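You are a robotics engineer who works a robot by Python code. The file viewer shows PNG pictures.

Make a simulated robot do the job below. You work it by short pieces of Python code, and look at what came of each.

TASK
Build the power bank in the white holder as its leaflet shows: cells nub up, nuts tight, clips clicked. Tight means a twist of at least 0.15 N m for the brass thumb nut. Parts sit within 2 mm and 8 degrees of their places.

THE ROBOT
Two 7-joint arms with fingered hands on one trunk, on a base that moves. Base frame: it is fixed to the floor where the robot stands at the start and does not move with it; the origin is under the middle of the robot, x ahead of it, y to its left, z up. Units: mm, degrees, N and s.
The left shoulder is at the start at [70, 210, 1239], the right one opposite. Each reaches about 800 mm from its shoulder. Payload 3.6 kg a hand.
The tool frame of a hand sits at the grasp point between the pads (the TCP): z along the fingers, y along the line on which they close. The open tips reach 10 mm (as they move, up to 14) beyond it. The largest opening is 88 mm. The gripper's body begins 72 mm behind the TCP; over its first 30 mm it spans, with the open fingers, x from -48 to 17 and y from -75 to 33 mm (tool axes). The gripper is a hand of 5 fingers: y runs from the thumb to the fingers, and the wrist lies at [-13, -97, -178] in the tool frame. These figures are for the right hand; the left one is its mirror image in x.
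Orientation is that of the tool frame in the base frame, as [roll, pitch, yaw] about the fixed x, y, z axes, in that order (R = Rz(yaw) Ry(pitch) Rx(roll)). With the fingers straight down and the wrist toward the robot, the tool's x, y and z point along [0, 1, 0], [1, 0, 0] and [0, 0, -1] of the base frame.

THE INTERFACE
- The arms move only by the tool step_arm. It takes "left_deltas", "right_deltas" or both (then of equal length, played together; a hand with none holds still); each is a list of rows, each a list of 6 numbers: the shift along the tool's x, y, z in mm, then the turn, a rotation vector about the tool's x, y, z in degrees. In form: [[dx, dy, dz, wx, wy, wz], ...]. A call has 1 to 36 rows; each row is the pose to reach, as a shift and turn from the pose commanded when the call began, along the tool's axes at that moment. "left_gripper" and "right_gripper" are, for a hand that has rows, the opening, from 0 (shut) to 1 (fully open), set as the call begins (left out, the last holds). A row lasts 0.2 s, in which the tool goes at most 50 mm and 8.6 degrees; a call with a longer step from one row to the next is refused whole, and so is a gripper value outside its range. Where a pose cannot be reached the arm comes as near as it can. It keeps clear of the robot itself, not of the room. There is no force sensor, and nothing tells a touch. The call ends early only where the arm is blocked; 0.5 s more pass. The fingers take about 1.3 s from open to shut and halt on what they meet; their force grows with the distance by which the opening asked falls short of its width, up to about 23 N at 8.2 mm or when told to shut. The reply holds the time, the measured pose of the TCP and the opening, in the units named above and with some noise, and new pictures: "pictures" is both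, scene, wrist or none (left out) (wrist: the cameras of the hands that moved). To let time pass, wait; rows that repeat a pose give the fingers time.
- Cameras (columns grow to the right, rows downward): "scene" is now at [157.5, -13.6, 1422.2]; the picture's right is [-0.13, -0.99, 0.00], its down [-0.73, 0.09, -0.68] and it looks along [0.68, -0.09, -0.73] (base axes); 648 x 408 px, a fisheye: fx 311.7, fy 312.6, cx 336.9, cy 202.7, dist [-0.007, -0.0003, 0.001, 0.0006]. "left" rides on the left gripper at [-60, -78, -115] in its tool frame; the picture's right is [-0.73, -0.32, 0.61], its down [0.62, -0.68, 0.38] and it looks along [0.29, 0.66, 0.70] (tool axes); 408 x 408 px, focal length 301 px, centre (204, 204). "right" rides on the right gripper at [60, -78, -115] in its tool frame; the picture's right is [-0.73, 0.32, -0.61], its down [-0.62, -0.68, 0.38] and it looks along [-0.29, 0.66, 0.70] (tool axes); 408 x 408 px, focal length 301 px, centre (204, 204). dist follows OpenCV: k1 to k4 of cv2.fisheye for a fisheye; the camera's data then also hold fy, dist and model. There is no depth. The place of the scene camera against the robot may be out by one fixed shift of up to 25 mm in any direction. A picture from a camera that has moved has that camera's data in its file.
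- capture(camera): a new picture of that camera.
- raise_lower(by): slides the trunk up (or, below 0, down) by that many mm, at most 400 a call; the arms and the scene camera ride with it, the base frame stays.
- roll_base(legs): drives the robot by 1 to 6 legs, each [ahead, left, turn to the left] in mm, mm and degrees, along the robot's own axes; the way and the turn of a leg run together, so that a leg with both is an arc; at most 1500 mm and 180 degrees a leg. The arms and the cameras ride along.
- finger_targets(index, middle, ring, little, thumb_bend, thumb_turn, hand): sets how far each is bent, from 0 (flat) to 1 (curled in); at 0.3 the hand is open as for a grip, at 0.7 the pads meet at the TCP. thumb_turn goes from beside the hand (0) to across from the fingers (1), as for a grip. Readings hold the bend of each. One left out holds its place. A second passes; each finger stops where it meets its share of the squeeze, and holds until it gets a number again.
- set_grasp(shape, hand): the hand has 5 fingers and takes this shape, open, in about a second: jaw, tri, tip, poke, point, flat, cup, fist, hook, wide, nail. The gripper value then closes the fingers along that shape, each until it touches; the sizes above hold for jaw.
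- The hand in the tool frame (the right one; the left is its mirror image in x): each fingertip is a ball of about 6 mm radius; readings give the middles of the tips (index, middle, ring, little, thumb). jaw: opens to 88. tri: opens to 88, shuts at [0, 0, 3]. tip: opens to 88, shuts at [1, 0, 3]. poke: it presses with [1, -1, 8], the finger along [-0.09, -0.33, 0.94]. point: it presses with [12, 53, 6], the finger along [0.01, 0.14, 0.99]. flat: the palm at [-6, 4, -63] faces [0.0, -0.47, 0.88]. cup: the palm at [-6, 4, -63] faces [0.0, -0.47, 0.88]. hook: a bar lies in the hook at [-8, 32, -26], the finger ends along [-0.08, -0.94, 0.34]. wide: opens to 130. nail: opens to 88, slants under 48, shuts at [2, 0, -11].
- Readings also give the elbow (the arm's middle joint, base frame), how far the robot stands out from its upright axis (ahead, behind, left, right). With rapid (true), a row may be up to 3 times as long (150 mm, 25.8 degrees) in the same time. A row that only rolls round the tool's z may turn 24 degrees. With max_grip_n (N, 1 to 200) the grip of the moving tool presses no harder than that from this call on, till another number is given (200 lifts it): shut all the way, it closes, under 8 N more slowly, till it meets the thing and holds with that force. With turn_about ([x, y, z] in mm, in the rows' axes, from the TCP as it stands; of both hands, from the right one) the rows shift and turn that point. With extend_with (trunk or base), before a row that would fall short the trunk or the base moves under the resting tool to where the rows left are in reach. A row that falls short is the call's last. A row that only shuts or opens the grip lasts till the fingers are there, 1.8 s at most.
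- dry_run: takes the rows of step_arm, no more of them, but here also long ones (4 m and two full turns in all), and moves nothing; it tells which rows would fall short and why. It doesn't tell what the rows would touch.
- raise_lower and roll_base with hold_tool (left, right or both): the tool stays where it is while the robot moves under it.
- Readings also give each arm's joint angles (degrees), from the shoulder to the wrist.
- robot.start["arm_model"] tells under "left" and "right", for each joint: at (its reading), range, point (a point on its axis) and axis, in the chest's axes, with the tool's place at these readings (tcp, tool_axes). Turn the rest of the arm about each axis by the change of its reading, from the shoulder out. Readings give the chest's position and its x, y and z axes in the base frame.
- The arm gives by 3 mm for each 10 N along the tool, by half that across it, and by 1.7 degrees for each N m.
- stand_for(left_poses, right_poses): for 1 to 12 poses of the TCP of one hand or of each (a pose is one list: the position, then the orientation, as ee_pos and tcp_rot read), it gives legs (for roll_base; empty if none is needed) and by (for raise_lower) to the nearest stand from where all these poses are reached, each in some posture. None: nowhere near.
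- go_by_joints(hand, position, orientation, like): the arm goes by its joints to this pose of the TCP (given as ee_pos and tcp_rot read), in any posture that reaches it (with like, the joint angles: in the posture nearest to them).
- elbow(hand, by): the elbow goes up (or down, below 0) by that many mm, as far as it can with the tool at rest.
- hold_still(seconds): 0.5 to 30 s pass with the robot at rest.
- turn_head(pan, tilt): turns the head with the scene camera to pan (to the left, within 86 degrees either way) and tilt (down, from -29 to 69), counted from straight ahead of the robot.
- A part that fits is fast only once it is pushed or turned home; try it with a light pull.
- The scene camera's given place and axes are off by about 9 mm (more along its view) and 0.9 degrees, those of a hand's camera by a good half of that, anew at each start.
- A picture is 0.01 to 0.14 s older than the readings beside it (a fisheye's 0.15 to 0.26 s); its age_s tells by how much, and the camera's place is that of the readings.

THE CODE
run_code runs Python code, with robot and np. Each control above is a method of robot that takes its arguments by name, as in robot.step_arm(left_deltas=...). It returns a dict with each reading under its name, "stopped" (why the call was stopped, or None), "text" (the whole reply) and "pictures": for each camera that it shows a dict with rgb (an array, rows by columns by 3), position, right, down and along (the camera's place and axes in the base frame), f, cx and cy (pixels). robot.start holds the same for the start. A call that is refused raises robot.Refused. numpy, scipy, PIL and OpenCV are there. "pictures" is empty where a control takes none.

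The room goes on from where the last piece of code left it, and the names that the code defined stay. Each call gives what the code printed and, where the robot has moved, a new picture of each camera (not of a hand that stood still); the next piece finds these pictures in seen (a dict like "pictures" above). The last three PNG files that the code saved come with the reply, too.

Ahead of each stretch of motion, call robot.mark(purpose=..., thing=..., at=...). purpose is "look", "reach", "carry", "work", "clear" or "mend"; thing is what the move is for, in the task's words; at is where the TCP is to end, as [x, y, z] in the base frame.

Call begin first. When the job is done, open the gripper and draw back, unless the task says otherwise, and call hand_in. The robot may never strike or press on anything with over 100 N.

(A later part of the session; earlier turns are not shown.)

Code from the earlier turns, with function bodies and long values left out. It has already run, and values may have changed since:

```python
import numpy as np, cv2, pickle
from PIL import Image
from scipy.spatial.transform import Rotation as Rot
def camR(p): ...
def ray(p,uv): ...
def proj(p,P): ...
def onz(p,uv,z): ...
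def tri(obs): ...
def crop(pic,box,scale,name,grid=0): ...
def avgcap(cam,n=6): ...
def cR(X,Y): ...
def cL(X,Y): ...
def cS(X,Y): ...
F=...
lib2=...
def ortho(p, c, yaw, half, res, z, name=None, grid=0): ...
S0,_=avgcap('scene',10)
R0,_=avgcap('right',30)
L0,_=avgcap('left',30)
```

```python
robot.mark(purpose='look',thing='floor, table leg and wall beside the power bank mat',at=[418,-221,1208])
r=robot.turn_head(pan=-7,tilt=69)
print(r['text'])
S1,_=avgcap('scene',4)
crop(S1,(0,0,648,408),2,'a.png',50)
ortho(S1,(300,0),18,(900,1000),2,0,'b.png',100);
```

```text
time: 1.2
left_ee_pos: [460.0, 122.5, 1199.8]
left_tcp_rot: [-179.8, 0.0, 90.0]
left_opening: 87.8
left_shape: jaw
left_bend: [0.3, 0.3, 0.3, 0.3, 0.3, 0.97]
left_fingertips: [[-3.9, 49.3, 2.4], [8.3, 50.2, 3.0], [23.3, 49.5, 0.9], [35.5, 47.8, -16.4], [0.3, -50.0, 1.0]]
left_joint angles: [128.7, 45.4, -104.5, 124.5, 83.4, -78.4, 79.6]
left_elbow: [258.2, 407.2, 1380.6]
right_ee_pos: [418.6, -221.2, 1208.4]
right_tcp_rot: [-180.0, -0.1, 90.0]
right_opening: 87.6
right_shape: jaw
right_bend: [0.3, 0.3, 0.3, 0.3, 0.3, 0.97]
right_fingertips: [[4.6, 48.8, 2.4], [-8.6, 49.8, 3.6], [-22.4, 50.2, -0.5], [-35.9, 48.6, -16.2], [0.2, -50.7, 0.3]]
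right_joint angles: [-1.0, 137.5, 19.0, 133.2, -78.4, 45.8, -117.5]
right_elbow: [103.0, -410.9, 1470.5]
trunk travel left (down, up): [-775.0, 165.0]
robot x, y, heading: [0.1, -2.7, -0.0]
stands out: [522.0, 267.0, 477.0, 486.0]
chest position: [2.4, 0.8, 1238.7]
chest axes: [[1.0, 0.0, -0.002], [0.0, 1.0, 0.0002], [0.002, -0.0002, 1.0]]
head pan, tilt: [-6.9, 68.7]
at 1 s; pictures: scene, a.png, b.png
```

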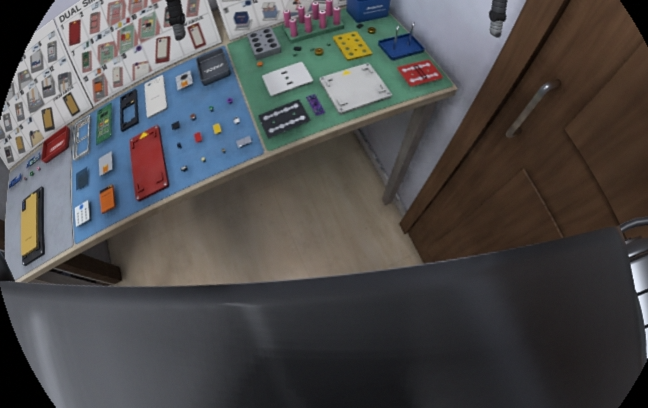

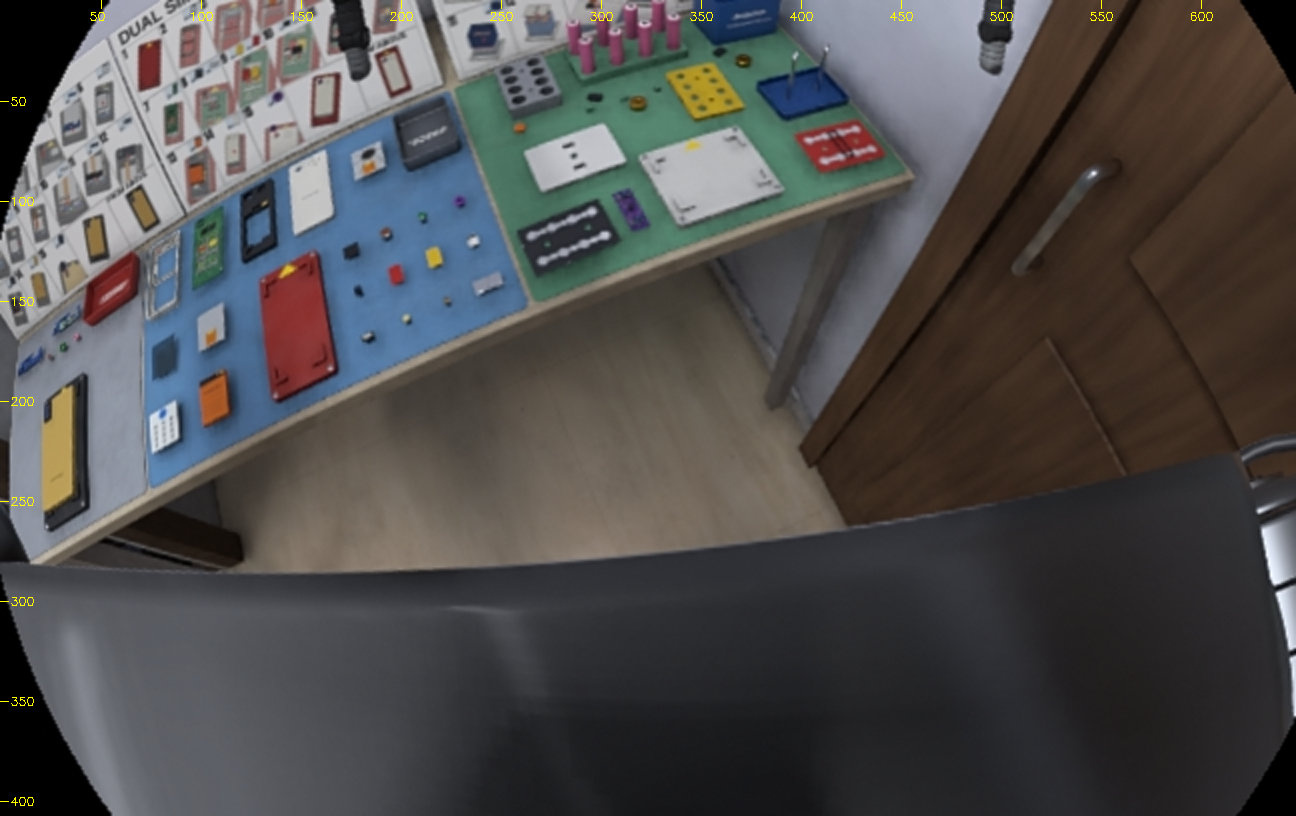

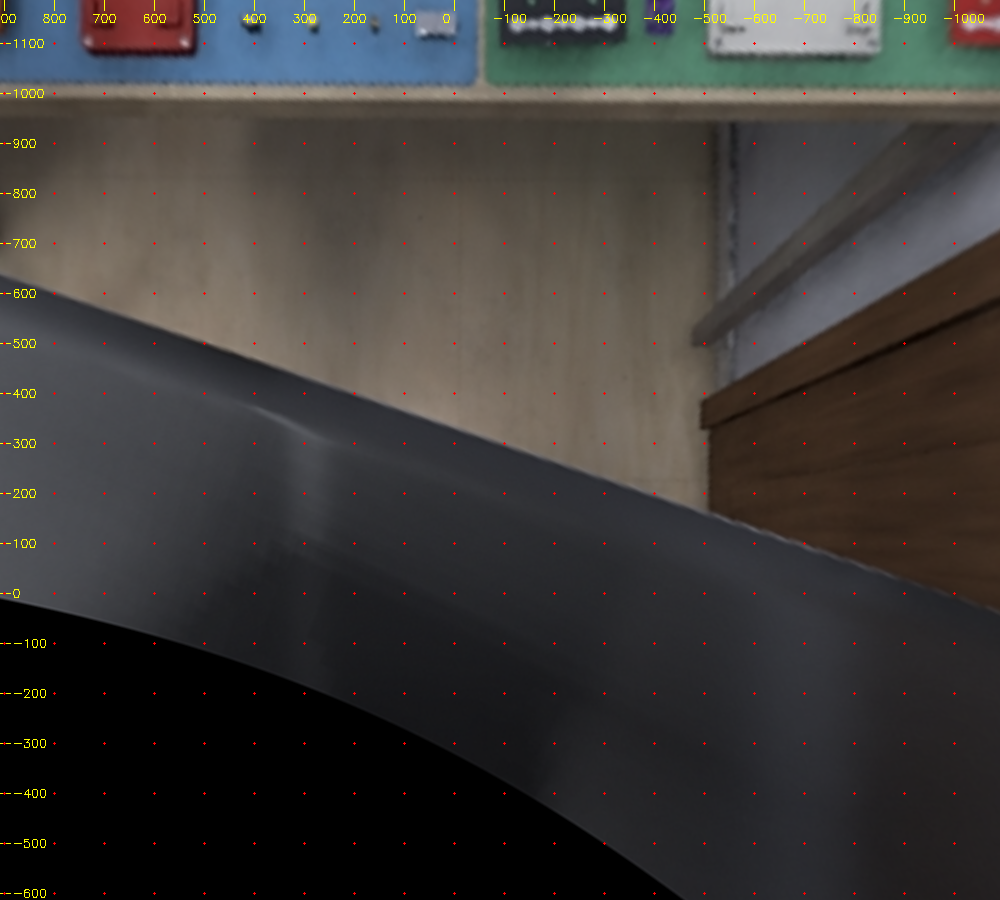

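```python
lib3=r'''
TH=18.0
Rt=Rot.from_euler('z',TH,degrees=True).as_matrix()
def T2B(p): return np.array(p,float)@Rt.T
def B2T(p): return np.array(p,float)@Rt
RD=np.array([[0,1,0],[1,0,0],[0,0,-1.]]).T
def Rz(a): return Rot.from_euler('z',a,degrees=True).as_matrix()
def Rx(a): return Rot.from_euler('x',a,degrees=True).as_matrix()
def Ry(a): return Rot.from_euler('y',a,degrees=True).as_matrix()
def toolR(yaw=0,tx=0,ty=0):
    # base-frame tool orientation; yaw relative to table; then tilts about tool x / tool y
    return Rz(TH+yaw)@RD@Rx(tx)@Ry(ty)
def rpy2R(r): return Rot.from_euler('xyz',r,degrees=True).as_matrix()
def R2rpy(R): return Rot.from_matrix(R).as_euler('xyz',degrees=True)
def rod(a,t):
    K=np.array([[0,-a[2],a[1]],[a[2],0,-a[0]],[-a[1],a[0],0]]); return np.eye(3)+np.sin(t)*K+(1-np.cos(t))*K@K
class Arm:
    def __init__(s,m):
        s.at=np.array(m['at']); s.rng=np.array(m['range']); s.pt=np.array(m['point']); s.ax=np.array(m['axis']); s.ax/=np.linalg.norm(s.ax,axis=1)[:,None]
        s.tcp=np.array(m['tcp']); U,_,V=np.linalg.svd(np.array(m['tool_axes']).T); s.R=U@V
    def fk(s,q,full=False):
        R=np.eye(3); t=np.zeros(3); P=[];A=[]
        for i in range(7):
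            P.append(R@s.pt[i]+t); A.append(R@s.ax[i])
            Ri=rod(s.ax[i],np.radians(q[i]-s.at[i])); ti=s.pt[i]-Ri@s.pt[i]
            t=R@ti+t; R=R@Ri
        if full: return R@s.tcp+t,R@s.R,np.array(P),np.array(A)
        return R@s.tcp+t,R@s.R
    def ik(s,p,R,q0,it=60,center=0.3):
        q=np.array(q0,float); mid=s.rng.mean(1); hw=(s.rng[:,1]-s.rng[:,0])/2
        for k in range(it):
            pp,RR,P,A=s.fk(q,True)
            e=np.r_[(p-pp)/300,Rot.from_matrix(R@RR.T).as_rotvec()]
            J=np.vstack([np.cross(A,pp-P).T/300,A.T])
            Ji=J.T@np.linalg.inv(J@J.T+1e-4*np.eye(6))
            dq=Ji@e
            if k<it-8 and center:
                x=(q-mid)/hw; g=-center*x**7
                dq+=(np.eye(7)-Ji@J)@g
            n=np.abs(dq).max()
            if n>0.3: dq*=0.3/n
            q=np.clip(q+np.degrees(dq),s.rng[:,0],s.rng[:,1])
        pp,RR=s.fk(q)
        err=np.linalg.norm(p-pp)+300*np.linalg.norm(Rot.from_matrix(R@RR.T).as_rotvec())
        return q,err,np.minimum(q-s.rng[:,0],s.rng[:,1]-q).min()
'''
exec(lib3); open('lib.py','a').write(lib3)
AL=Arm(robot.start['arm_model']['left']); AR=Arm(robot.start['arm_model']['right'])
poses={'hold_lo':((530,-286,885),0,0),'hold_hi':((530,-286,1060),0,0),'nut+30':((530,-286,965),30,0),'nut-120':((530,-286,965),-120,0),
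'stud':((610,-440,950),-30,0),'black':((517,-112,877),0,0),'black_hi':((517,-112,980),0,0),'gray':((770,-135,885),-90,0),'cellBR':((815,-345,935),-30,0),'cellBRhi':((815,-345,1010),-30,0),'yellow':((667,-345,877),-90,0),
'red':((518,-445,877),0,0),'nutB':((703,-422,877),-60,0),'sleeve':((790,-440,945),0,0),'lid':((620,-155,880),0,0),'cov2':((735,-400,877),-60,0)}
def evalstand(u,v,th,z,verbose=False):
    c=T2B([u,v,z]); Rc=Rz(TH-th); out={}
    for k,(p,yaw,ty) in poses.items():
        q,e,m=AL.ik(Rc.T@(T2B(p)-c),Rc.T@toolR(yaw,0,ty),AL.at,it=40)
        out[k]=m if e<1 else -e
        if verbose: print(k,q.round(0),round(e,1),round(m,1),B2T(Rc@AL.fk(q,True)[2][3]+c).round(0))
    return out
import time; t=time.time()
for (u,v,th,z) in [(170,-130,18,1239),(200,-150,18,1239),(200,-150,18,1180),(220,-150,5,1239),(220,-150,5,1180),(180,-170,30,1239),(180,-170,30,1180),(200,-180,18,1200)]:
    o=evalstand(u,v,th,z); print((u,v,th,z),{k:int(x) for k,x in o.items()})
print(time.time()-t)
```

```text
(170, -130, 18, 1239) {'hold_lo': 3, 'hold_hi': 12, 'nut+30': 6, 'nut-120': 32, 'stud': 14, 'black': -37, 'black_hi': -84, 'gray': 30, 'cellBR': 28, 'cellBRhi': 26, 'yellow': 39, 'red': -35, 'nutB': 22, 'sleeve': -155, 'lid': 1, 'cov2': 24}
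(200, -150, 18, 1239) {'hold_lo': 1, 'hold_hi': 13, 'nut+30': 4, 'nut-120': 27, 'stud': 13, 'black': -99, 'black_hi': -171, 'gray': 34, 'cellBR': 28, 'cellBRhi': 24, 'yellow': 44, 'red': -39, 'nutB': 29, 'sleeve': 3, 'lid': -5, 'cov2': 31}
(200, -150, 18, 1180) {'hold_lo': 5, 'hold_hi': 13, 'nut+30': 6, 'nut-120': 25, 'stud': 15, 'black': -87, 'black_hi': -225, 'gray': 30, 'cellBR': 24, 'cellBRhi': 21, 'yellow': 39, 'red': -37, 'nutB': 31, 'sleeve': 6, 'lid': 1, 'cov2': 34}
(220, -150, 5, 1239) {'hold_lo': 0, 'hold_hi': 8, 'nut+30': -30, 'nut-120': 32, 'stud': 3, 'black': -24, 'black_hi': -85, 'gray': 30, 'cellBR': 15, 'cellBRhi': 17, 'yellow': 26, 'red': -162, 'nutB': 10, 'sleeve': -279, 'lid': 2, 'cov2': 12}
(220, -150, 5, 1180) {'hold_lo': 2, 'hold_hi': 12, 'nut+30': -19, 'nut-120': 29, 'stud': 3, 'black': -27, 'black_hi': -128, 'gray': 26, 'cellBR': 17, 'cellBRhi': 18, 'yellow': 28, 'red': -177, 'nutB': 12, 'sleeve': -132, 'lid': 5, 'cov2': 14}
(180, -170, 30, 1239) {'hold_lo': 0, 'hold_hi': 5, 'nut+30': -17, 'nut-120': 17, 'stud': 12, 'black': -144, 'black_hi': -175, 'gray': 38, 'cellBR': 27, 'cellBRhi': 22, 'yellow': 46, 'red': 2, 'nutB': 37, 'sleeve': 12, 'lid': -47, 'cov2': 40}
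(180, -170, 30, 1180) {'hold_lo': 3, 'hold_hi': 6, 'nut+30': 5, 'nut-120': 15, 'stud': 13, 'black': -131, 'black_hi': -275, 'gray': 33, 'cellBR': 23, 'cellBRhi': 20, 'yellow': 40, 'red': 5, 'nutB': 33, 'sleeve': 10, 'lid': -36, 'cov2': 35}
(200, -180, 18, 1200) {'hold_lo': 3, 'hold_hi': 11, 'nut+30': 6, 'nut-120': 21, 'stud': 14, 'black': -98, 'black_hi': -289, 'gray': 31, 'cellBR': 25, 'cellBRhi': 22, 'yellow': 41, 'red': -7, 'nutB': 35, 'sleeve': 11, 'lid': -6, 'cov2': 37}
1.9883956909179688
at 1 s; pictures: none, as the robot has not moved
```

```python
print(AL.pt[1],AL.pt[3],AL.pt[5],np.linalg.norm(AL.pt[5]-AL.pt[1]))
def bestik(A,p,R,seeds):
    best=None
    for s0 in seeds:
        q,e,m=A.ik(p,R,s0,it=40)
        sc=m if e<1 else -e
        if best is None or sc>best[0]: best=(sc,q)
    return best
def evalstand(u,v,th,z,verbose=False,A=AL,poses=poses,seeds=None):
    c=T2B([u,v,z]); Rc=Rz(TH-th); out={}
    for k,(p,yaw,ty) in poses.items():
        sc,q=bestik(A,Rc.T@(T2B(p)-c),Rc.T@toolR(yaw,0,ty),seeds or [A.at])
        out[k]=sc
        if verbose: print(k,q.round(0),round(sc,1),B2T(Rc@A.fk(q,True)[2][3]+c).round(0))
    return out
res=[]
t=time.time()
sub={k:poses[k] for k in ['hold_lo','hold_hi','black','black_hi','red','lid','stud','cellBR']}
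for u in (80,120,160):
  for v in (-110,-160,-200):
    for th in (10,20,30):
      for z in (1150,1240,1320):
        o=evalstand(u,v,th,z,poses=sub); res.append((min(o.values()),(u,v,th,z),{k:int(x) for k,x in o.items()}))
res.sort(key=lambda a:-a[0])
for a in res[:12]: print(a)
print(time.time()-t)
```

```text
[6.750e+01 2.105e+02 2.000e-01] [255.3 409.6 141.9] [355.9 134.7 140.5] 329.5516499731112
(np.float64(-6.44085638228983), (80, -200, 30, 1320), {'hold_lo': -4, 'hold_hi': 3, 'black': 6, 'black_hi': -6, 'red': 4, 'lid': 15, 'stud': 20, 'cellBR': 35})
(np.float64(-13.99636348651022), (80, -200, 20, 1240), {'hold_lo': 3, 'hold_hi': 10, 'black': 0, 'black_hi': -13, 'red': 6, 'lid': 10, 'stud': 19, 'cellBR': 21})
(np.float64(-19.124703237566855), (120, -200, 10, 1240), {'hold_lo': 4, 'hold_hi': 13, 'black': -19, 'black_hi': -17, 'red': 2, 'lid': 8, 'stud': 18, 'cellBR': 13})
(np.float64(-19.92755875766165), (120, -110, 20, 1150), {'hold_lo': 9, 'hold_hi': 11, 'black': 1, 'black_hi': -19, 'red': -7, 'lid': 6, 'stud': 16, 'cellBR': 18})
(np.float64(-27.370693926476957), (120, -110, 20, 1240), {'hold_lo': 5, 'hold_hi': 12, 'black': -21, 'black_hi': 1, 'red': -9, 'lid': 5, 'stud': 16, 'cellBR': -27})
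(np.float64(-30.23716134926798), (80, -160, 20, 1150), {'hold_lo': 8, 'hold_hi': 11, 'black': -2, 'black_hi': -14, 'red': 6, 'lid': 7, 'stud': 18, 'cellBR': -30})
(np.float64(-32.86876917125727), (120, -160, 10, 1150), {'hold_lo': 9, 'hold_hi': 13, 'black': 2, 'black_hi': -3, 'red': -32, 'lid': 9, 'stud': 13, 'cellBR': -17})
(np.float64(-37.41900868714233), (120, -200, 30, 1320), {'hold_lo': -24, 'hold_hi': 3, 'black': 0, 'black_hi': -37, 'red': 2, 'lid': 9, 'stud': 16, 'cellBR': 41})
(np.float64(-40.43989954967351), (80, -110, 30, 1150), {'hold_lo': 7, 'hold_hi': 9, 'black': -12, 'black_hi': -40, 'red': 6, 'lid': 4, 'stud': 17, 'cellBR': 29})
(np.float64(-42.61837490853657), (80, -160, 20, 1240), {'hold_lo': 5, 'hold_hi': 11, 'black': -14, 'black_hi': 0, 'red': 5, 'lid': 9, 'stud': 20, 'cellBR': -42})
(np.float64(-46.6896898518721), (80, -200, 10, 1150), {'hold_lo': 10, 'hold_hi': 13, 'black': 3, 'black_hi': 3, 'red': 5, 'lid': 11, 'stud': 20, 'cellBR': -46})
(np.float64(-47.619485931687706), (160, -110, 20, 1240), {'hold_lo': 3, 'hold_hi': 12, 'black': -25, 'black_hi': -47, 'red': -39, 'lid': 2, 'stud': 15, 'cellBR': 25})
10.676330804824829
at 1 s; pictures: none, as the robot has not moved
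```

```python
lib4=r'''
def selfmotion(A,p,R,q0,step=6,n=40):
    q,e,m=A.ik(p,R,q0,it=60)
    if e>1: return []
    out=[q]
    for sg in (1,-1):
        qq=q.copy(); prev=None
        for k in range(n):
            pp,RR,P,Ax=A.fk(qq,True)
            J=np.vstack([np.cross(Ax,pp-P).T/300,Ax.T]); nv=np.linalg.svd(J)[2][-1]
            if prev is None: nv=nv*sg*(1 if nv[np.abs(nv).argmax()]>0 else -1)
            elif nv@prev<0: nv=-nv
            prev=nv
            qq,e,m=A.ik(p,R,qq+nv*step,it=3,center=0)
            if e>1 or m<0.5: break
            out.append(qq) if sg==1 else out.insert(0,qq)
    return out
def margin(A,q): return np.minimum(q-A.rng[:,0],A.rng[:,1]-q).min()
'''
exec(lib4); open('lib.py','a').write(lib4)
def rep(A,stand,poses,seeds):
    u,v,th,z=stand; c=T2B([u,v,z]); Rc=Rz(TH-th)
    for k,(p,yaw,ty) in poses.items():
        for s0 in seeds:
            L=selfmotion(A,Rc.T@(T2B(p)-c),Rc.T@toolR(yaw,0,ty),s0,step=10,n=25)
            if not L: print(k,'none'); continue
            ms=[margin(A,q) for q in L]; E=[B2T(Rc@A.fk(q,True)[2][3]+c).round(0) for q in L]
            i=int(np.argmax(ms)); j=int(np.argmax([e[1] for e in E]))
            print(k,'best',L[i].round(0),int(ms[i]),E[i],'| leftmost elbow',E[j],L[j].round(0))
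mir=np.array([128.7,45.5,104.5,124.7,-83.3,-78.4,-79.7])
posesR={'hold_lo':((530,-286,885),0,0),'hold_hi':((530,-286,1060),0,0),'stud':((610,-440,950),-20,0),'black':((517,-112,877),0,0),'gray':((770,-135,885),90,0),'cellBR':((815,-345,935),0,0),'yellow':((667,-345,877),90,0),'yellow-':((667,-345,877),-90,0),'red':((518,-440,877),0,0),'sleeve':((790,-440,945),0,0)}
print(AR.fk(mir)[0],AL.fk(AL.at)[0])
rep(AR,(170,40,18,1200),posesR,[AR.at,mir])
```

```text
[ 184.33082021 -485.95720107 -253.33290346] [453.3 122.1 -37. ]
hold_lo best [ -63.  134.   25.  127. -161.   36.  -77.] 3 [ 302. -447. 1278.] | leftmost elbow [ 302. -447. 1278.] [ -63.  134.   25.  127. -161.   36.  -77.]
hold_lo none
hold_hi best [ -52.  114.   55.  133. -108.   56. -125.] 10 [ 204. -477. 1278.] | leftmost elbow [ 228. -376. 1431.] [ -20.  146.   11.  133. -111.   19. -104.]
hold_hi none
stud best [ -54.  133.   22.  101. -117.   26. -106.] 12 [ 286. -445. 1309.] | leftmost elbow [ 317. -410. 1344.] [ -50.  145.    9.  101. -125.   15.  -87.]
stud best [ 116.  -17.  139.  101.  -61.  -42. -100.] 5 [ 456. -198. 1311.] | leftmost elbow [ 463. -182. 1293.] [112. -21. 133. 101. -60. -47. -96.]
black none
black none
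gray none
gray none
cellBR none
cellBR best [ 78.  19. -80.  39.  76. -48.   3.] 32 [ 428. -339. 1143.] | leftmost elbow [ 471. -203. 1143.] [ 78. -19.  80.  39. -52. -57. -46.]
yellow none
yellow none
yellow- none
yellow- none
red best [ -53.  122.    9.  108. -151.    9. -100.] 12 [ 231. -473. 1277.] | leftmost elbow [ 236. -471. 1281.] [ -53.  123.    8.  108. -157.    9.  -93.]
red best [ 102.  -12.  131.  108.  -52.  -69. -130.] 11 [ 470. -234. 1243.] | leftmost elbow [ 477. -204. 1199.] [  93.  -18.  121.  108.  -47.  -78. -122.]
sleeve none
sleeve best [ 82.  22. -87.  27.  98. -47. -18.] 24 [ 419. -357. 1160.] | leftmost elbow [ 456. -284. 1152.] [ 80.  -4.  80.  27. -49. -59. -50.]
at 1 s; pictures: none, as the robot has not moved
```

```python
def best_pose(A,stand,p,yaw,ty=0,tx=0,seeds=None):
    u,v,th,z=stand; c=T2B([u,v,z]); Rc=Rz(TH-th)
    best=(-1,None,None)
    for s0 in (seeds or [A.at,np.array([100,60,-90,110,90,-50,70.]),np.array([120,30,-110,80,60,-60,100.])]):
        L=selfmotion(A,Rc.T@(T2B(p)-c),Rc.T@toolR(yaw,tx,ty),s0,step=10,n=14)
        if L:
            ms=[margin(A,q) for q in L]; i=int(np.argmax(ms))
            if ms[i]>best[0]: best=(ms[i],L[i],B2T(Rc@A.fk(L[i],True)[2][3]+c))
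            break
    return best
for st in [(120,-170,18,1200),(120,-170,18,1100),(60,-170,18,1150)]:
    print(st)
    for k,(p,yaw,ty) in poses.items():
        m,q,E=best_pose(AL,st,p,yaw)
        print('  ',k,int(m),None if q is None else (q.round(0).tolist(),E.round(0).tolist()))
```

```text
(120, -170, 18, 1200)
   hold_lo 10 ([108.0, 1.0, -135.0, 117.0, 58.0, -70.0, 145.0], [528.0, -98.0, 1277.0])
   hold_hi 18 ([140.0, 6.0, -127.0, 122.0, 88.0, -62.0, 126.0], [453.0, -48.0, 1424.0])
   nut+30 11 ([128.0, -11.0, -135.0, 111.0, 98.0, -66.0, 152.0], [460.0, -139.0, 1369.0])
   nut-120 36 ([97.0, 35.0, -109.0, 106.0, 118.0, -45.0, -46.0], [550.0, 71.0, 1222.0])
   stud 21 ([101.0, -1.0, -118.0, 83.0, 65.0, -55.0, 87.0], [528.0, -114.0, 1248.0])
   black -1 None
   black_hi -1 None
   gray 28 ([83.0, 40.0, -106.0, 57.0, 135.0, -53.0, -74.0], [542.0, 97.0, 1160.0])
   cellBR 31 ([83.0, 8.0, -96.0, 44.0, 71.0, -48.0, 33.0], [544.0, -71.0, 1161.0])
   cellBRhi 31 ([97.0, 8.0, -112.0, 48.0, 90.0, -47.0, 33.0], [546.0, -68.0, 1229.0])
   yellow 42 ([82.0, 21.0, -105.0, 70.0, 110.0, -38.0, -34.0], [553.0, -2.0, 1151.0])
   red 4 ([94.0, -17.0, -122.0, 80.0, 65.0, -77.0, 125.0], [486.0, -188.0, 1203.0])
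   nutB 29 ([73.0, 6.0, -88.0, 55.0, 70.0, -44.0, 11.0], [531.0, -78.0, 1111.0])
   sleeve -1 None
   lid 11 ([100.0, 38.0, -132.0, 121.0, 39.0, -70.0, 120.0], [544.0, 96.0, 1227.0])
   cov2 29 ([73.0, 7.0, -87.0, 49.0, 76.0, -43.0, 1.0], [532.0, -75.0, 1113.0])
(120, -170, 18, 1100)
   hold_lo 16 ([128.0, 3.0, -131.0, 122.0, 74.0, -64.0, 137.0], [489.0, -78.0, 1273.0])
   hold_hi 15 ([152.0, 10.0, -123.0, 117.0, 105.0, -66.0, 108.0], [410.0, -10.0, 1363.0])
   nut+30 14 ([145.0, -7.0, -132.0, 111.0, 113.0, -67.0, 138.0], [410.0, -106.0, 1337.0])
   nut-120 29 ([110.0, 35.0, -108.0, 106.0, 130.0, -51.0, -46.0], [538.0, 77.0, 1185.0])
   stud 22 ([113.0, 1.0, -114.0, 84.0, 78.0, -58.0, 79.0], [516.0, -100.0, 1209.0])
   black -1 None
   black_hi -1 None
   gray 23 ([98.0, 42.0, -114.0, 65.0, 138.0, -57.0, -67.0], [539.0, 112.0, 1124.0])
   cellBR 31 ([100.0, 8.0, -113.0, 48.0, 93.0, -49.0, 32.0], [544.0, -68.0, 1144.0])
   cellBRhi 27 ([108.0, 6.0, -115.0, 44.0, 104.0, -54.0, 26.0], [533.0, -76.0, 1184.0])
   yellow 37 ([94.0, 23.0, -106.0, 77.0, 114.0, -43.0, -28.0], [557.0, 11.0, 1115.0])
   red 5 ([113.0, -17.0, -120.0, 86.0, 82.0, -74.0, 123.0], [470.0, -182.0, 1199.0])
   nutB 32 ([88.0, 9.0, -97.0, 63.0, 82.0, -47.0, 16.0], [548.0, -66.0, 1088.0])
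   sleeve -1 None
   lid 10 ([118.0, 41.0, -131.0, 128.0, 55.0, -70.0, 113.0], [522.0, 114.0, 1199.0])
   cov2 33 ([87.0, 11.0, -95.0, 58.0, 87.0, -47.0, 7.0], [549.0, -59.0, 1084.0])
(60, -170, 18, 1150)
   hold_lo 14 ([113.0, 9.0, -131.0, 112.0, 63.0, -67.0, 129.0], [473.0, -54.0, 1252.0])
   hold_hi 17 ([140.0, 12.0, -127.0, 112.0, 93.0, -64.0, 108.0], [401.0, -16.0, 1373.0])
   nut+30 10 ([131.0, -4.0, -137.0, 103.0, 101.0, -67.0, 137.0], [406.0, -106.0, 1336.0])
   nut-120 27 ([103.0, 32.0, -109.0, 93.0, 132.0, -54.0, -58.0], [489.0, 60.0, 1201.0])
   stud 23 ([99.0, 2.0, -109.0, 71.0, 70.0, -57.0, 68.0], [474.0, -101.0, 1191.0])
   black 6 ([112.0, 47.0, -138.0, 137.0, 40.0, -73.0, 122.0], [460.0, 142.0, 1216.0])
   black_hi 3 ([127.0, 53.0, -129.0, 141.0, 61.0, -77.0, 109.0], [425.0, 175.0, 1259.0])
   gray 2 ([80.0, 18.0, -76.0, 9.0, 115.0, -79.0, -87.0], [493.0, -19.0, 1106.0])
   cellBR -1 None
   cellBRhi -1 None
   yellow 34 ([87.0, 15.0, -107.0, 53.0, 128.0, -47.0, -50.0], [493.0, -34.0, 1128.0])
   red 7 ([103.0, -15.0, -125.0, 76.0, 76.0, -69.0, 116.0], [429.0, -178.0, 1200.0])
   nutB 19 ([80.0, -3.0, -90.0, 29.0, 92.0, -46.0, -13.0], [460.0, -128.0, 1099.0])
   sleeve -1 None
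   lid 16 ([106.0, 41.0, -128.0, 113.0, 49.0, -64.0, 106.0], [477.0, 108.0, 1202.0])
   cov2 -1 None
at 1 s; pictures: none, as the robot has not moved
```

```python
t=time.time()
ks=['hold_lo','hold_hi','black','black_hi','red','stud','gray','cellBR','sleeve']
for u in (20,70,120,170):
  for th in (12,20,28):
    for z in (1120,):
        st=(u,-150,th,z)
        print(st,{k:int(best_pose(AL,st,poses[k][0],poses[k][1])[0]) for k in ks})
print(time.time()-t)
```

```text
(20, -150, 12, 1120) {'hold_lo': 17, 'hold_hi': 18, 'black': 13, 'black_hi': 14, 'red': 1, 'stud': 7, 'gray': -1, 'cellBR': -1, 'sleeve': -1}
(20, -150, 20, 1120) {'hold_lo': 15, 'hold_hi': 15, 'black': 10, 'black_hi': 9, 'red': 9, 'stud': 22, 'gray': -1, 'cellBR': -1, 'sleeve': -1}
(20, -150, 28, 1120) {'hold_lo': 12, 'hold_hi': 12, 'black': -1, 'black_hi': -1, 'red': 13, 'stud': 26, 'gray': -1, 'cellBR': -1, 'sleeve': -1}
(70, -150, 12, 1120) {'hold_lo': 16, 'hold_hi': 19, 'black': 9, 'black_hi': 8, 'red': 1, 'stud': 13, 'gray': -1, 'cellBR': -1, 'sleeve': -1}
(70, -150, 20, 1120) {'hold_lo': 15, 'hold_hi': 15, 'black': 3, 'black_hi': 2, 'red': 7, 'stud': 22, 'gray': 15, 'cellBR': -1, 'sleeve': -1}
(70, -150, 28, 1120) {'hold_lo': 11, 'hold_hi': 13, 'black': -1, 'black_hi': -1, 'red': 13, 'stud': 26, 'gray': 20, 'cellBR': 32, 'sleeve': -1}
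(120, -150, 12, 1120) {'hold_lo': 16, 'hold_hi': 18, 'black': 1, 'black_hi': -1, 'red': -1, 'stud': 14, 'gray': 22, 'cellBR': -1, 'sleeve': -1}
(120, -150, 20, 1120) {'hold_lo': 15, 'hold_hi': 16, 'black': -1, 'black_hi': -1, 'red': 4, 'stud': 22, 'gray': 26, 'cellBR': 30, 'sleeve': -1}
(120, -150, 28, 1120) {'hold_lo': 11, 'hold_hi': 13, 'black': -1, 'black_hi': -1, 'red': 9, 'stud': 23, 'gray': 27, 'cellBR': 31, 'sleeve': 13}
(170, -150, 12, 1120) {'hold_lo': 11, 'hold_hi': 17, 'black': -1, 'black_hi': -1, 'red': -1, 'stud': 13, 'gray': 30, 'cellBR': 24, 'sleeve': -1}
(170, -150, 20, 1120) {'hold_lo': 16, 'hold_hi': 15, 'black': -1, 'black_hi': -1, 'red': 0, 'stud': 20, 'gray': 32, 'cellBR': 29, 'sleeve': 6}
(170, -150, 28, 1120) {'hold_lo': 13, 'hold_hi': 13, 'black': -1, 'black_hi': -1, 'red': 6, 'stud': 21, 'gray': 32, 'cellBR': 28, 'sleeve': 15}
5.300034284591675
at 1 s; pictures: none, as the robot has not moved
```

```python
def onv(p,uv,v):
    d=B2T(ray(p,uv)); o=B2T(p['position']); t=(v-o[1])/d[:,1]; return o+d*t[:,None]
print('floor pts',B2T(onz(S1,[(402,232),(410,232),(425,261),(388,203),(360,135)],0)).round(0))
print('handle base',onv(S1,[(556,84)],-510).round(0),'bar',onv(S1,[(545,88),(510,135)],-460).round(0))
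print('R cam: table corner',B2T(onz(R0,[(174,274),(192,130)],870)).round(0))
print('R cam: floor',B2T(onz(R0,[(72,256),(48,310),(36,345),(33,362),(25,400)],0)).round(0))
for q in [np.zeros(7),[0,0,0,90,0,0,0],[0,30,0,90,0,0,0],[30,0,0,90,0,0,0],[0,0,30,90,0,0,0]]:
    p,R,P,A=AR.fk(np.array(q,float),True); print(q,'elbow',P[3].round(0),'wrist',P[5].round(0),'tcp',p.round(0),R.round(2).T.tolist())
for q in [np.zeros(7),[0,0,0,90,0,0,0]]:
    p,R,P,A=AL.fk(np.array(q,float),True); print(q,'elbow',P[3].round(0),'wrist',P[5].round(0),'tcp',p.round(0),R.round(2).T.tolist())
crop(R0,(0,200,408,408),3,'a.png',20);
```

```text
floor pts [[ 339. -488.    0.]
 [ 322. -523.    0.]
 [ 168. -521.    0.]
 [ 496. -495.    0.]
 [ 899. -546.    0.]]
handle base [[ 256. -510. 1089.]] bar [[ 251. -460. 1100.]
 [ 249. -460.  965.]]
R cam: table corner [[ 452. -522.  870.]
 [ 809. -516.  870.]]
R cam: floor [[ 729. -515.    0.]
 [ 501. -495.    0.]
 [ 378. -496.    0.]
 [ 324. -505.    0.]
 [ 212. -520.    0.]]
[0. 0. 0. 0. 0. 0. 0.] elbow [  97. -210. -307.] wrist [  69. -210. -598.] tcp [  40. -198. -798.] [[-0.0, 1.0, -0.0], [0.8, -0.0, -0.6], [-0.6, -0.0, -0.8]]
[0, 0, 0, 90, 0, 0, 0] elbow [  97. -210. -307.] wrist [ 388. -210. -335.] tcp [ 589. -198. -364.] [[0.0, 1.0, -0.0], [0.6, 0.0, 0.8], [0.8, -0.0, -0.6]]
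[0, 30, 0, 90, 0, 0, 0] elbow [  97. -363. -265.] wrist [ 388. -378. -290.] tcp [ 589. -382. -321.] [[0.0, 0.87, -0.5], [0.6, 0.4, 0.69], [0.8, -0.3, -0.52]]
[30, 0, 0, 90, 0, 0, 0] elbow [ 247. -210. -251.] wrist [ 513. -210. -130.] tcp [ 701. -197.  -55.] [[0.0, 1.0, -0.0], [0.12, 0.0, 0.99], [0.99, -0.0, -0.12]]
[0, 0, 30, 90, 0, 0, 0] elbow [  93. -225. -307.] wrist [ 346. -370. -335.] tcp [ 525. -460. -364.] [[0.5, 0.87, 0.0], [0.52, -0.3, 0.8], [0.69, -0.4, -0.6]]
[0. 0. 0. 0. 0. 0. 0.] elbow [  97.  210. -306.] wrist [  69.  210. -598.] tcp [  39.  198. -798.] [[-0.0, 1.0, -0.0], [0.8, -0.0, -0.6], [-0.6, -0.0, -0.8]]
[0, 0, 0, 90, 0, 0, 0] elbow [  97.  210. -306.] wrist [ 389.  210. -335.] tcp [ 589.  198. -364.] [[0.0, 1.0, -0.0], [0.6, 0.0, 0.8], [0.8, -0.0, -0.6]]
at 1 s; pictures: a.png
```

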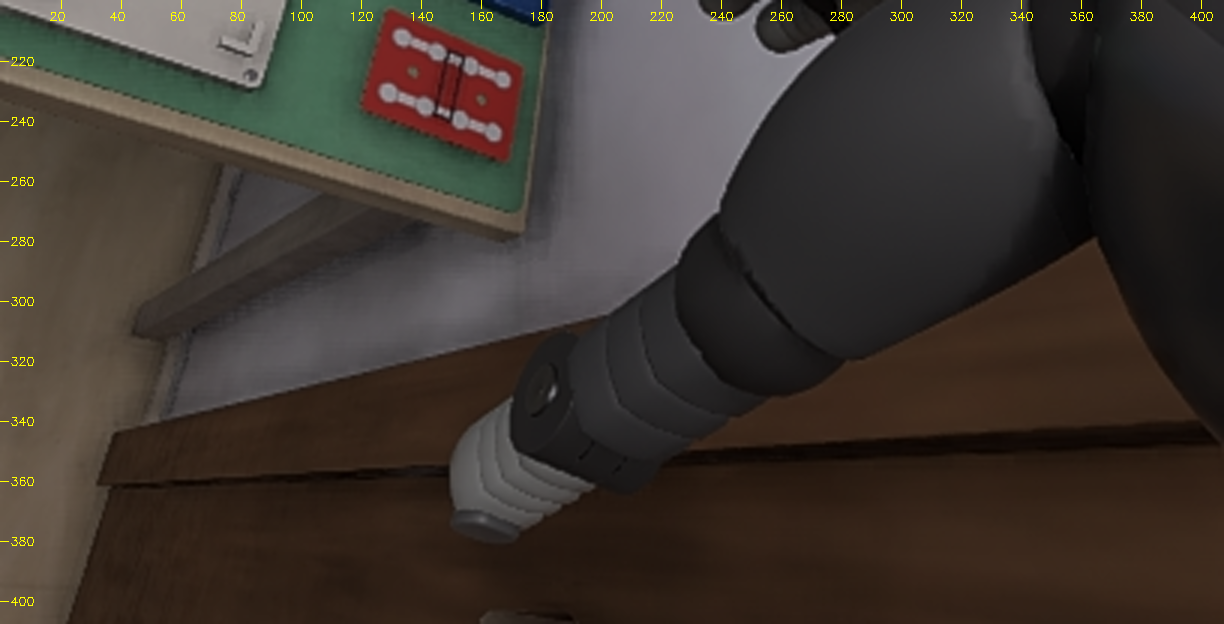

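```python
q0=np.array(r['right_joint angles'])
for q1 in [[-25,4,-10,75,-60,10,-60],[-25,4,-10,75,-78,0,-100],[-30,6,-12,90,-60,0,-30],[-30,5,-5,85,-78,20,0]]:
    q1=np.array(q1,float); print(q1)
    pa=AR.fk(q0)[0]; pb=AR.fk(q1)[0]; dl=(pb-pa)/np.linalg.norm(pb-pa); dev=0
    for s_ in np.linspace(0,1,7):
        p,R,P,A=AR.fk(q0+(q1-q0)*s_,True); d=p-pa; dev=max(dev,np.linalg.norm(d-dl*(d@dl)))
        print('  E',P[3].round(0),'W',P[5].round(0),'T',p.round(0),'cam',(p+R@[60,-78,-115]).round(0))
    print(' dev',dev)
```

```text
[-25.   4. -10.  75. -60.  10. -60.]
  E [  99. -410.  233.] W [ 317. -234.  149.] T [ 414. -221.  -29.] cam [ 336. -162.   86.]
  E [ 107. -484.  135.] W [ 357. -334.  112.] T [ 465. -246.  -35.] cam [ 401. -247.  102.]
  E [  99. -516.   16.] W [ 377. -423.   14.] T [ 508. -301.  -82.] cam [ 448. -362.   43.]
  E [  74. -500. -103.] W [ 363. -468. -132.] T [ 524. -356. -187.] cam [ 454. -456.  -98.]
  E [  36. -440. -203.] W [ 315. -444. -293.] T [ 497. -368. -339.] cam [ 406. -478. -288.]
  E [  -4. -343. -268.] W [ 241. -345. -428.] T [ 427. -303. -499.] cam [ 312. -398. -470.]
  E [ -35. -226. -290.] W [ 164. -186. -500.] T [ 329. -155. -614.] cam [ 199. -225. -583.]
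 dev 218.89082303991714
[ -25.    4.  -10.   75.  -78.    0. -100.]
  E [  99. -410.  233.] W [ 317. -234.  149.] T [ 414. -221.  -29.] cam [ 336. -162.   86.]
  E [ 107. -484.  135.] W [ 357. -334.  112.] T [ 470. -250.  -34.] cam [ 394. -245.   96.]
  E [  99. -516.   16.] W [ 377. -423.   14.] T [ 514. -309.  -84.] cam [ 434. -348.   39.]
  E [  74. -500. -103.] W [ 363. -468. -132.] T [ 527. -364. -192.] cam [ 441. -430.  -86.]
  E [  36. -440. -203.] W [ 315. -444. -293.] T [ 498. -374. -343.] cam [ 404. -450. -254.]
  E [  -4. -343. -268.] W [ 241. -345. -428.] T [ 428. -309. -498.] cam [ 329. -387. -416.]
  E [ -35. -226. -290.] W [ 164. -186. -500.] T [ 335. -166. -607.] cam [ 237. -247. -525.]
 dev 219.37696409250321
[-30.   6. -12.  90. -60.   0. -30.]
  E [  99. -410.  233.] W [ 317. -234.  149.] T [ 414. -221.  -29.] cam [ 336. -162.   86.]
  E [ 109. -484.  136.] W [ 353. -325.  102.] T [ 456. -230.  -45.] cam [ 397. -238.   94.]
  E [ 100. -516.   19.] W [ 368. -399.    2.] T [ 494. -268.  -87.] cam [ 443. -344.   33.]
  E [  70. -502.  -98.] W [ 352. -431. -133.] T [ 512. -313. -176.] cam [ 446. -430. -105.]
  E [  26. -444. -196.] W [ 305. -405. -275.] T [ 491. -331. -309.] cam [ 394. -445. -287.]
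  E [ -22. -351. -259.] W [ 237. -316. -391.] T [ 428. -286. -454.] cam [ 297. -363. -453.]
  E [ -60. -236. -279.] W [ 169. -179. -452.] T [ 338. -168. -564.] cam [ 190. -196. -546.]
 dev 177.99403315776772
[-30.   5.  -5.  85. -78.  20.   0.]
  E [  99. -410.  233.] W [ 317. -234.  149.] T [ 414. -221.  -29.] cam [ 336. -162.   86.]
  E [ 109. -484.  135.] W [ 354. -326.  109.] T [ 462. -242.  -41.] cam [ 405. -243.   99.]
  E [ 100. -516.   18.] W [ 371. -406.   14.] T [ 501. -291.  -91.] cam [ 454. -358.   36.]
  E [  70. -502.  -99.] W [ 357. -449. -122.] T [ 513. -340. -193.] cam [ 454. -453. -111.]
  E [  26. -443. -197.] W [ 309. -433. -270.] T [ 482. -351. -338.] cam [ 393. -469. -304.]
  E [ -22. -349. -260.] W [ 237. -351. -397.] T [ 409. -292. -486.] cam [ 286. -380. -476.]
  E [ -60. -234. -279.] W [ 160. -214. -471.] T [ 315. -157. -590.] cam [ 172. -201. -567.]
 dev 202.25692290798943
at 1 s; pictures: none, as the robot has not moved
```

```python
def short(r,keys=('time','left_ee_pos','left_tcp_rot','left_opening','left_joint angles','left_elbow','robot x, y, heading','chest position','stands out','stopped')):
    print('; '.join('%s=%s'%(k,np.round(r[k],1).tolist() if k!='stopped' else r[k]) for k in keys if k in r))
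robot.mark(purpose='reach',thing='stand at the power bank mat, idle right arm clear of the door',at=[331,-81,1208])
r=robot.roll_base(legs=[[-87,140,0]]); short(r)
S2,_=avgcap('scene',4)
q1=np.array([-30,6,-12,90,-60,0,-30.])
p,R=AR.fk(q1); C=np.array(r['chest axes']).T
pos=np.array(r['chest position'])+C@p; print(pos,R2rpy(C@R))
robot.mark(purpose='clear',thing='idle right arm, folded down away from the door',at=pos.round().tolist())
r=robot.go_by_joints(hand='right',position=pos.round(1).tolist(),orientation=R2rpy(C@R).round(1).tolist(),like=q1.tolist())
print(r['text'])
```

```text
time=3.2; left_ee_pos=[368.9, 263.1, 1200.4]; left_tcp_rot=[-179.9, 0.1, 90.1]; left_opening=87.8; left_joint angles=[128.7, 45.5, -104.5, 124.7, 83.3, -78.4, 79.7]; left_elbow=[171.9, 550.6, 1382.3]; robot x, y, heading=[-87.0, 138.8, -0.1]; chest position=[-86.0, 141.4, 1238.8]; stands out=[521.0, 267.0, 479.0, 484.0]; stopped=None
[251.25244049 -26.21706318 674.34365175] [-144.58835948   59.49708788 -167.8967563 ]
Traceback (most recent call last):
  File "code14", line 11, in <module>
    r=robot.go_by_joints(hand='right',position=pos.round(1).tolist(),orientation=R2rpy(C@R).round(1).tolist(),like=q1.tolist())
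Refused: it found no way there; nothing moved
at 3 s; pictures: scene, right, left
```

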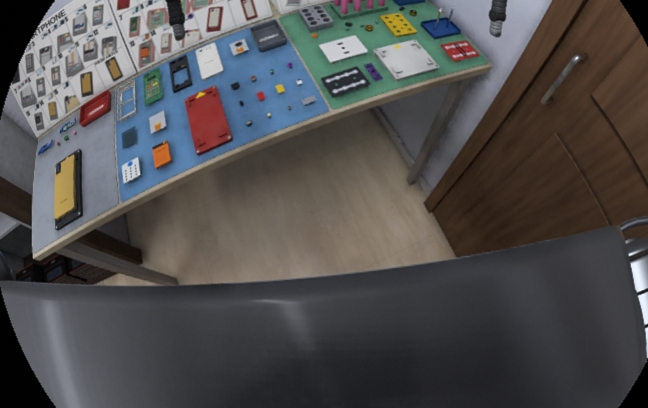

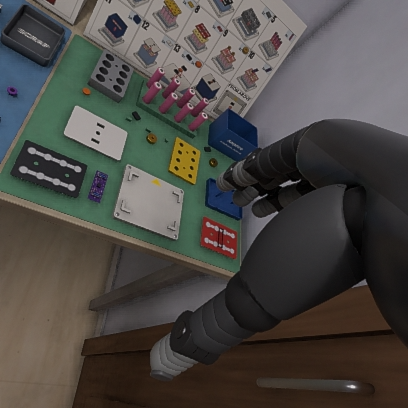

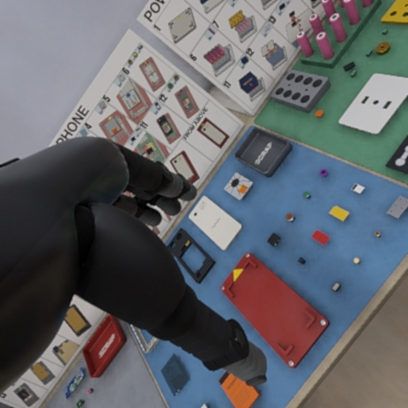

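```python
R2,_=avgcap('right',30); L2,_=avgcap('left',30)
crop(R2,(110,0,310,130),6,'a.png',20)
print(R2['position'],L2['position'])
print(r['text'])
def rows_to(cur_p,cur_R,tgt_p,tgt_R):
    return np.r_[cur_R.T@(np.array(tgt_p)-cur_p),Rot.from_matrix(cur_R.T@tgt_R).as_rotvec(degrees=True)]
cp=np.array(r['right_ee_pos']); cR_=rpy2R(r['right_tcp_rot'])
for q1 in [[-30,6,-12,90,-60,0,-30.],[-25,12,0,90,-60,0,-30.],[-10,12,0,70,-60,0,-30.]]:
    p,R=AR.fk(np.array(q1)); pos=np.array(r['chest position'])+C@p
    d=robot.dry_run(right_deltas=[rows_to(cp,cR_,pos,C@R).round(1).tolist()]); print(d['text'])
```

```text
[ 253.9  -21.1 1323.2] [ 291.2  202.4 1315.5]
time: 3.2
left_ee_pos: [368.9, 263.1, 1200.4]
left_tcp_rot: [-179.9, 0.1, 90.1]
left_opening: 87.8
left_shape: jaw
left_bend: [0.3, 0.3, 0.3, 0.3, 0.3, 0.97]
left_fingertips: [[-3.9, 49.3, 2.4], [8.3, 50.2, 3.0], [23.3, 49.5, 0.9], [35.5, 47.8, -16.4], [0.3, -50.0, 1.0]]
left_joint angles: [128.7, 45.5, -104.5, 124.7, 83.3, -78.4, 79.7]
left_elbow: [171.9, 550.6, 1382.3]
right_ee_pos: [330.2, -77.7, 1208.3]
right_tcp_rot: [-180.0, 0.0, 90.0]
right_opening: 87.6
right_shape: jaw
right_bend: [0.3, 0.3, 0.3, 0.3, 0.3, 0.97]
right_fingertips: [[4.6, 48.8, 2.4], [-8.6, 49.8, 3.6], [-22.4, 50.2, -0.5], [-35.9, 48.6, -16.2], [0.2, -50.7, 0.3]]
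right_joint angles: [-1.0, 137.6, 19.0, 133.3, -78.5, 45.8, -117.3]
right_elbow: [15.1, -270.9, 1473.9]
trunk travel left (down, up): [-775.0, 165.0]
robot x, y, heading: [-87.0, 138.8, -0.1]
stands out: [521.0, 267.0, 479.0, 484.0]
chest position: [-86.0, 141.4, 1238.8]
chest axes: [[1.0, 0.0017, -0.0011], [-0.0017, 1.0, -0.001], [0.0011, 0.001, 1.0]]
head pan, tilt: [-6.9, 68.7]
right hand would fall short: row 1 (row 1: joint 4 at its end (1 is at the shoulder); short by 468.0 mm and 87.0 degrees; another posture of the arm reaches the last pose; with extend_with the robot looks for a place from which the rows are in reach)
right fingertips at the last pose, as now bent (base frame): [[265.0, 14.0, 655.0], [273.0, 16.0, 667.0], [278.0, 19.0, 680.0], [271.0, 25.0, 698.0], [236.0, -74.0, 689.0]]
right hand would fall short: row 1 (row 1: joint 4 at its end (1 is at the shoulder); short by 401.0 mm and 84.0 degrees; another posture of the arm reaches the last pose; with extend_with the robot looks for a place from which the rows are in reach)
right fingertips at the last pose, as now bent (base frame): [[335.0, -136.0, 692.0], [342.0, -133.0, 703.0], [346.0, -128.0, 717.0], [338.0, -118.0, 732.0], [290.0, -212.0, 737.0]]
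right hand would fall short: row 1 (row 1: joint 1, 5 at its end (1 is at the shoulder); short by 298.0 mm and 55.0 degrees; another posture of the arm reaches the last pose; with extend_with the robot looks for a place from which the rows are in reach)
right fingertips at the last pose, as now bent (base frame): [[389.0, -172.0, 641.0], [397.0, -170.0, 652.0], [402.0, -165.0, 664.0], [396.0, -154.0, 681.0], [342.0, -244.0, 691.0]]
at 3 s; pictures: scene, a.png
```

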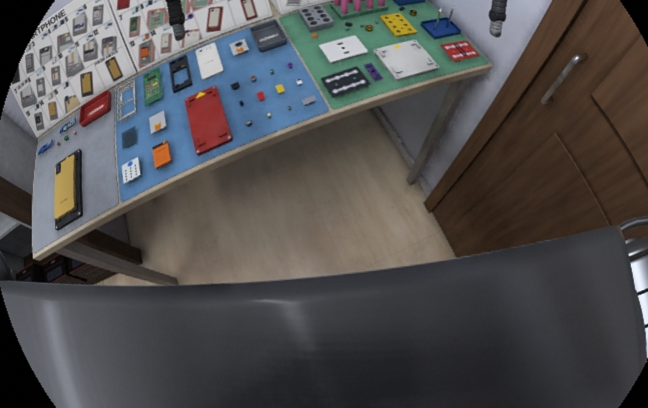

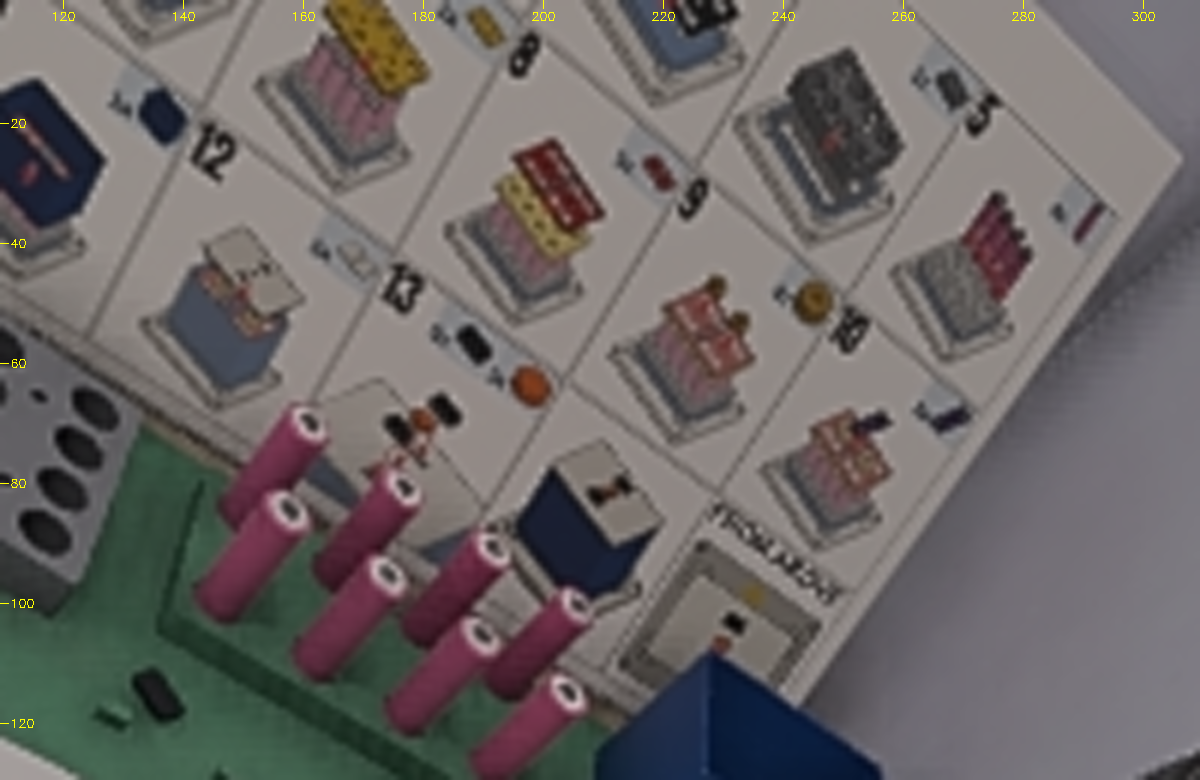

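```python
q0=np.array(r['right_joint angles'])
def pathdev(q1):
    pa=AR.fk(q0)[0]; pb=AR.fk(q1)[0]; dl=(pb-pa)/np.linalg.norm(pb-pa); dev=0; xm=0
    for s_ in np.linspace(0,1,13):
        p=AR.fk(q0+(q1-q0)*s_)[0]; d=p-pa; dev=max(dev,np.linalg.norm(d-dl*(d@dl))); xm=max(xm,p[0])
    return dev,xm
cands=[]
rng=np.random.default_rng(0)
for i in range(3000):
    q1=np.array([rng.uniform(-50,-15),rng.uniform(6,14),rng.uniform(-10,10),rng.uniform(60,115),rng.uniform(-110,0),rng.uniform(-30,50),rng.uniform(-130,0)])
    p,R,P,A=AR.fk(q1,True)
    if p[2]>-480 or p[1]<-260 or p[1]>-170 or P[5][1]>-215 or P[5][1]<-265 or p[0]>380 or p[2]<-620: continue
    cands.append((pathdev(q1),q1,p,P[3],P[5]))
cands.sort(key=lambda a:a[0][0])
for c_ in cands[:6]: print(np.round(c_[0]),c_[1].round(),c_[2].round(),c_[3].round(),c_[4].round())
for c_ in cands[:6]:
    q1=c_[1]; p,R=AR.fk(q1); pos=np.array(r['chest position'])+C@p
    robot.mark(purpose='clear',thing='idle right arm, folded down away from the door',at=pos.round().tolist())
    try:
        r=robot.go_by_joints(hand='right',position=pos.round(1).tolist(),orientation=R2rpy(C@R).round(1).tolist(),like=q1.round(1).tolist())
        print(r['text']); break
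    except robot.Refused as e: print('refused',e)
```

```text
[ 91. 445.] [-47.  11.  -4. 106. -10.  12. -79.] [ 285. -227. -482.] [-133. -269. -226.] [  98. -236. -403.]
[ 98. 450.] [-44.  12.  -8. 102. -24.  11. -96.] [ 294. -201. -492.] [-119. -273. -237.] [ 106. -227. -419.]
[ 99. 441.] [-50.   9.  -4. 102. -42.  18. -93.] [ 251. -194. -493.] [-146. -254. -218.] [  66. -231. -419.]
[100. 454.] [-49.   6.  -1. 109. -64.  10. -46.] [ 276. -216. -482.] [-143. -242. -222.] [  94. -228. -393.]
[100. 449.] [ -49.    8.   -3.  104.  -55.    8. -111.] [ 267. -201. -490.] [-141. -251. -223.] [  81. -227. -412.]
[102. 449.] [-36.  12.  -7.  85. -10.  43. -87.] [ 311. -210. -482.] [ -86. -271. -260.] [ 112. -248. -475.]
refused it found no way there; nothing moved
refused it found no way there; nothing moved
time: 9.6
left_ee_pos: [369.6, 262.0, 1200.0]
left_tcp_rot: [-179.8, 0.0, 90.1]
left_opening: 87.8
left_shape: jaw
left_bend: [0.3, 0.3, 0.3, 0.3, 0.3, 0.97]
left_fingertips: [[-3.9, 49.3, 2.4], [8.3, 50.2, 3.0], [23.3, 49.5, 0.9], [35.5, 47.8, -16.4], [0.3, -50.0, 1.0]]
left_joint angles: [128.7, 45.4, -104.7, 124.4, 83.3, -78.2, 79.6]
left_elbow: [170.1, 547.4, 1379.6]
right_ee_pos: [166.2, -52.6, 745.1]
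right_tcp_rot: [-87.7, 43.0, -94.4]
right_opening: 87.7
right_shape: jaw
right_bend: [0.3, 0.3, 0.3, 0.3, 0.3, 0.97]
right_fingertips: [[4.6, 48.8, 2.4], [-8.6, 49.8, 3.6], [-22.4, 50.2, -0.5], [-35.9, 48.6, -16.2], [0.2, -50.7, 0.3]]
right_joint angles: [-50.0, 8.1, -3.3, 102.4, -43.6, 18.2, -92.1]
right_elbow: [-228.3, -111.4, 1023.2]
trunk travel left (down, up): [-775.0, 165.0]
robot x, y, heading: [-86.9, 138.8, -0.1]
stands out: [522.0, 267.0, 477.0, 306.0]
chest position: [-86.4, 139.9, 1238.9]
chest axes: [[1.0, 0.0015, -0.0009], [-0.0015, 1.0, -0.0002], [0.0009, 0.0002, 1.0]]
head pan, tilt: [-6.9, 68.7]
at 10 s; pictures: scene, right
```

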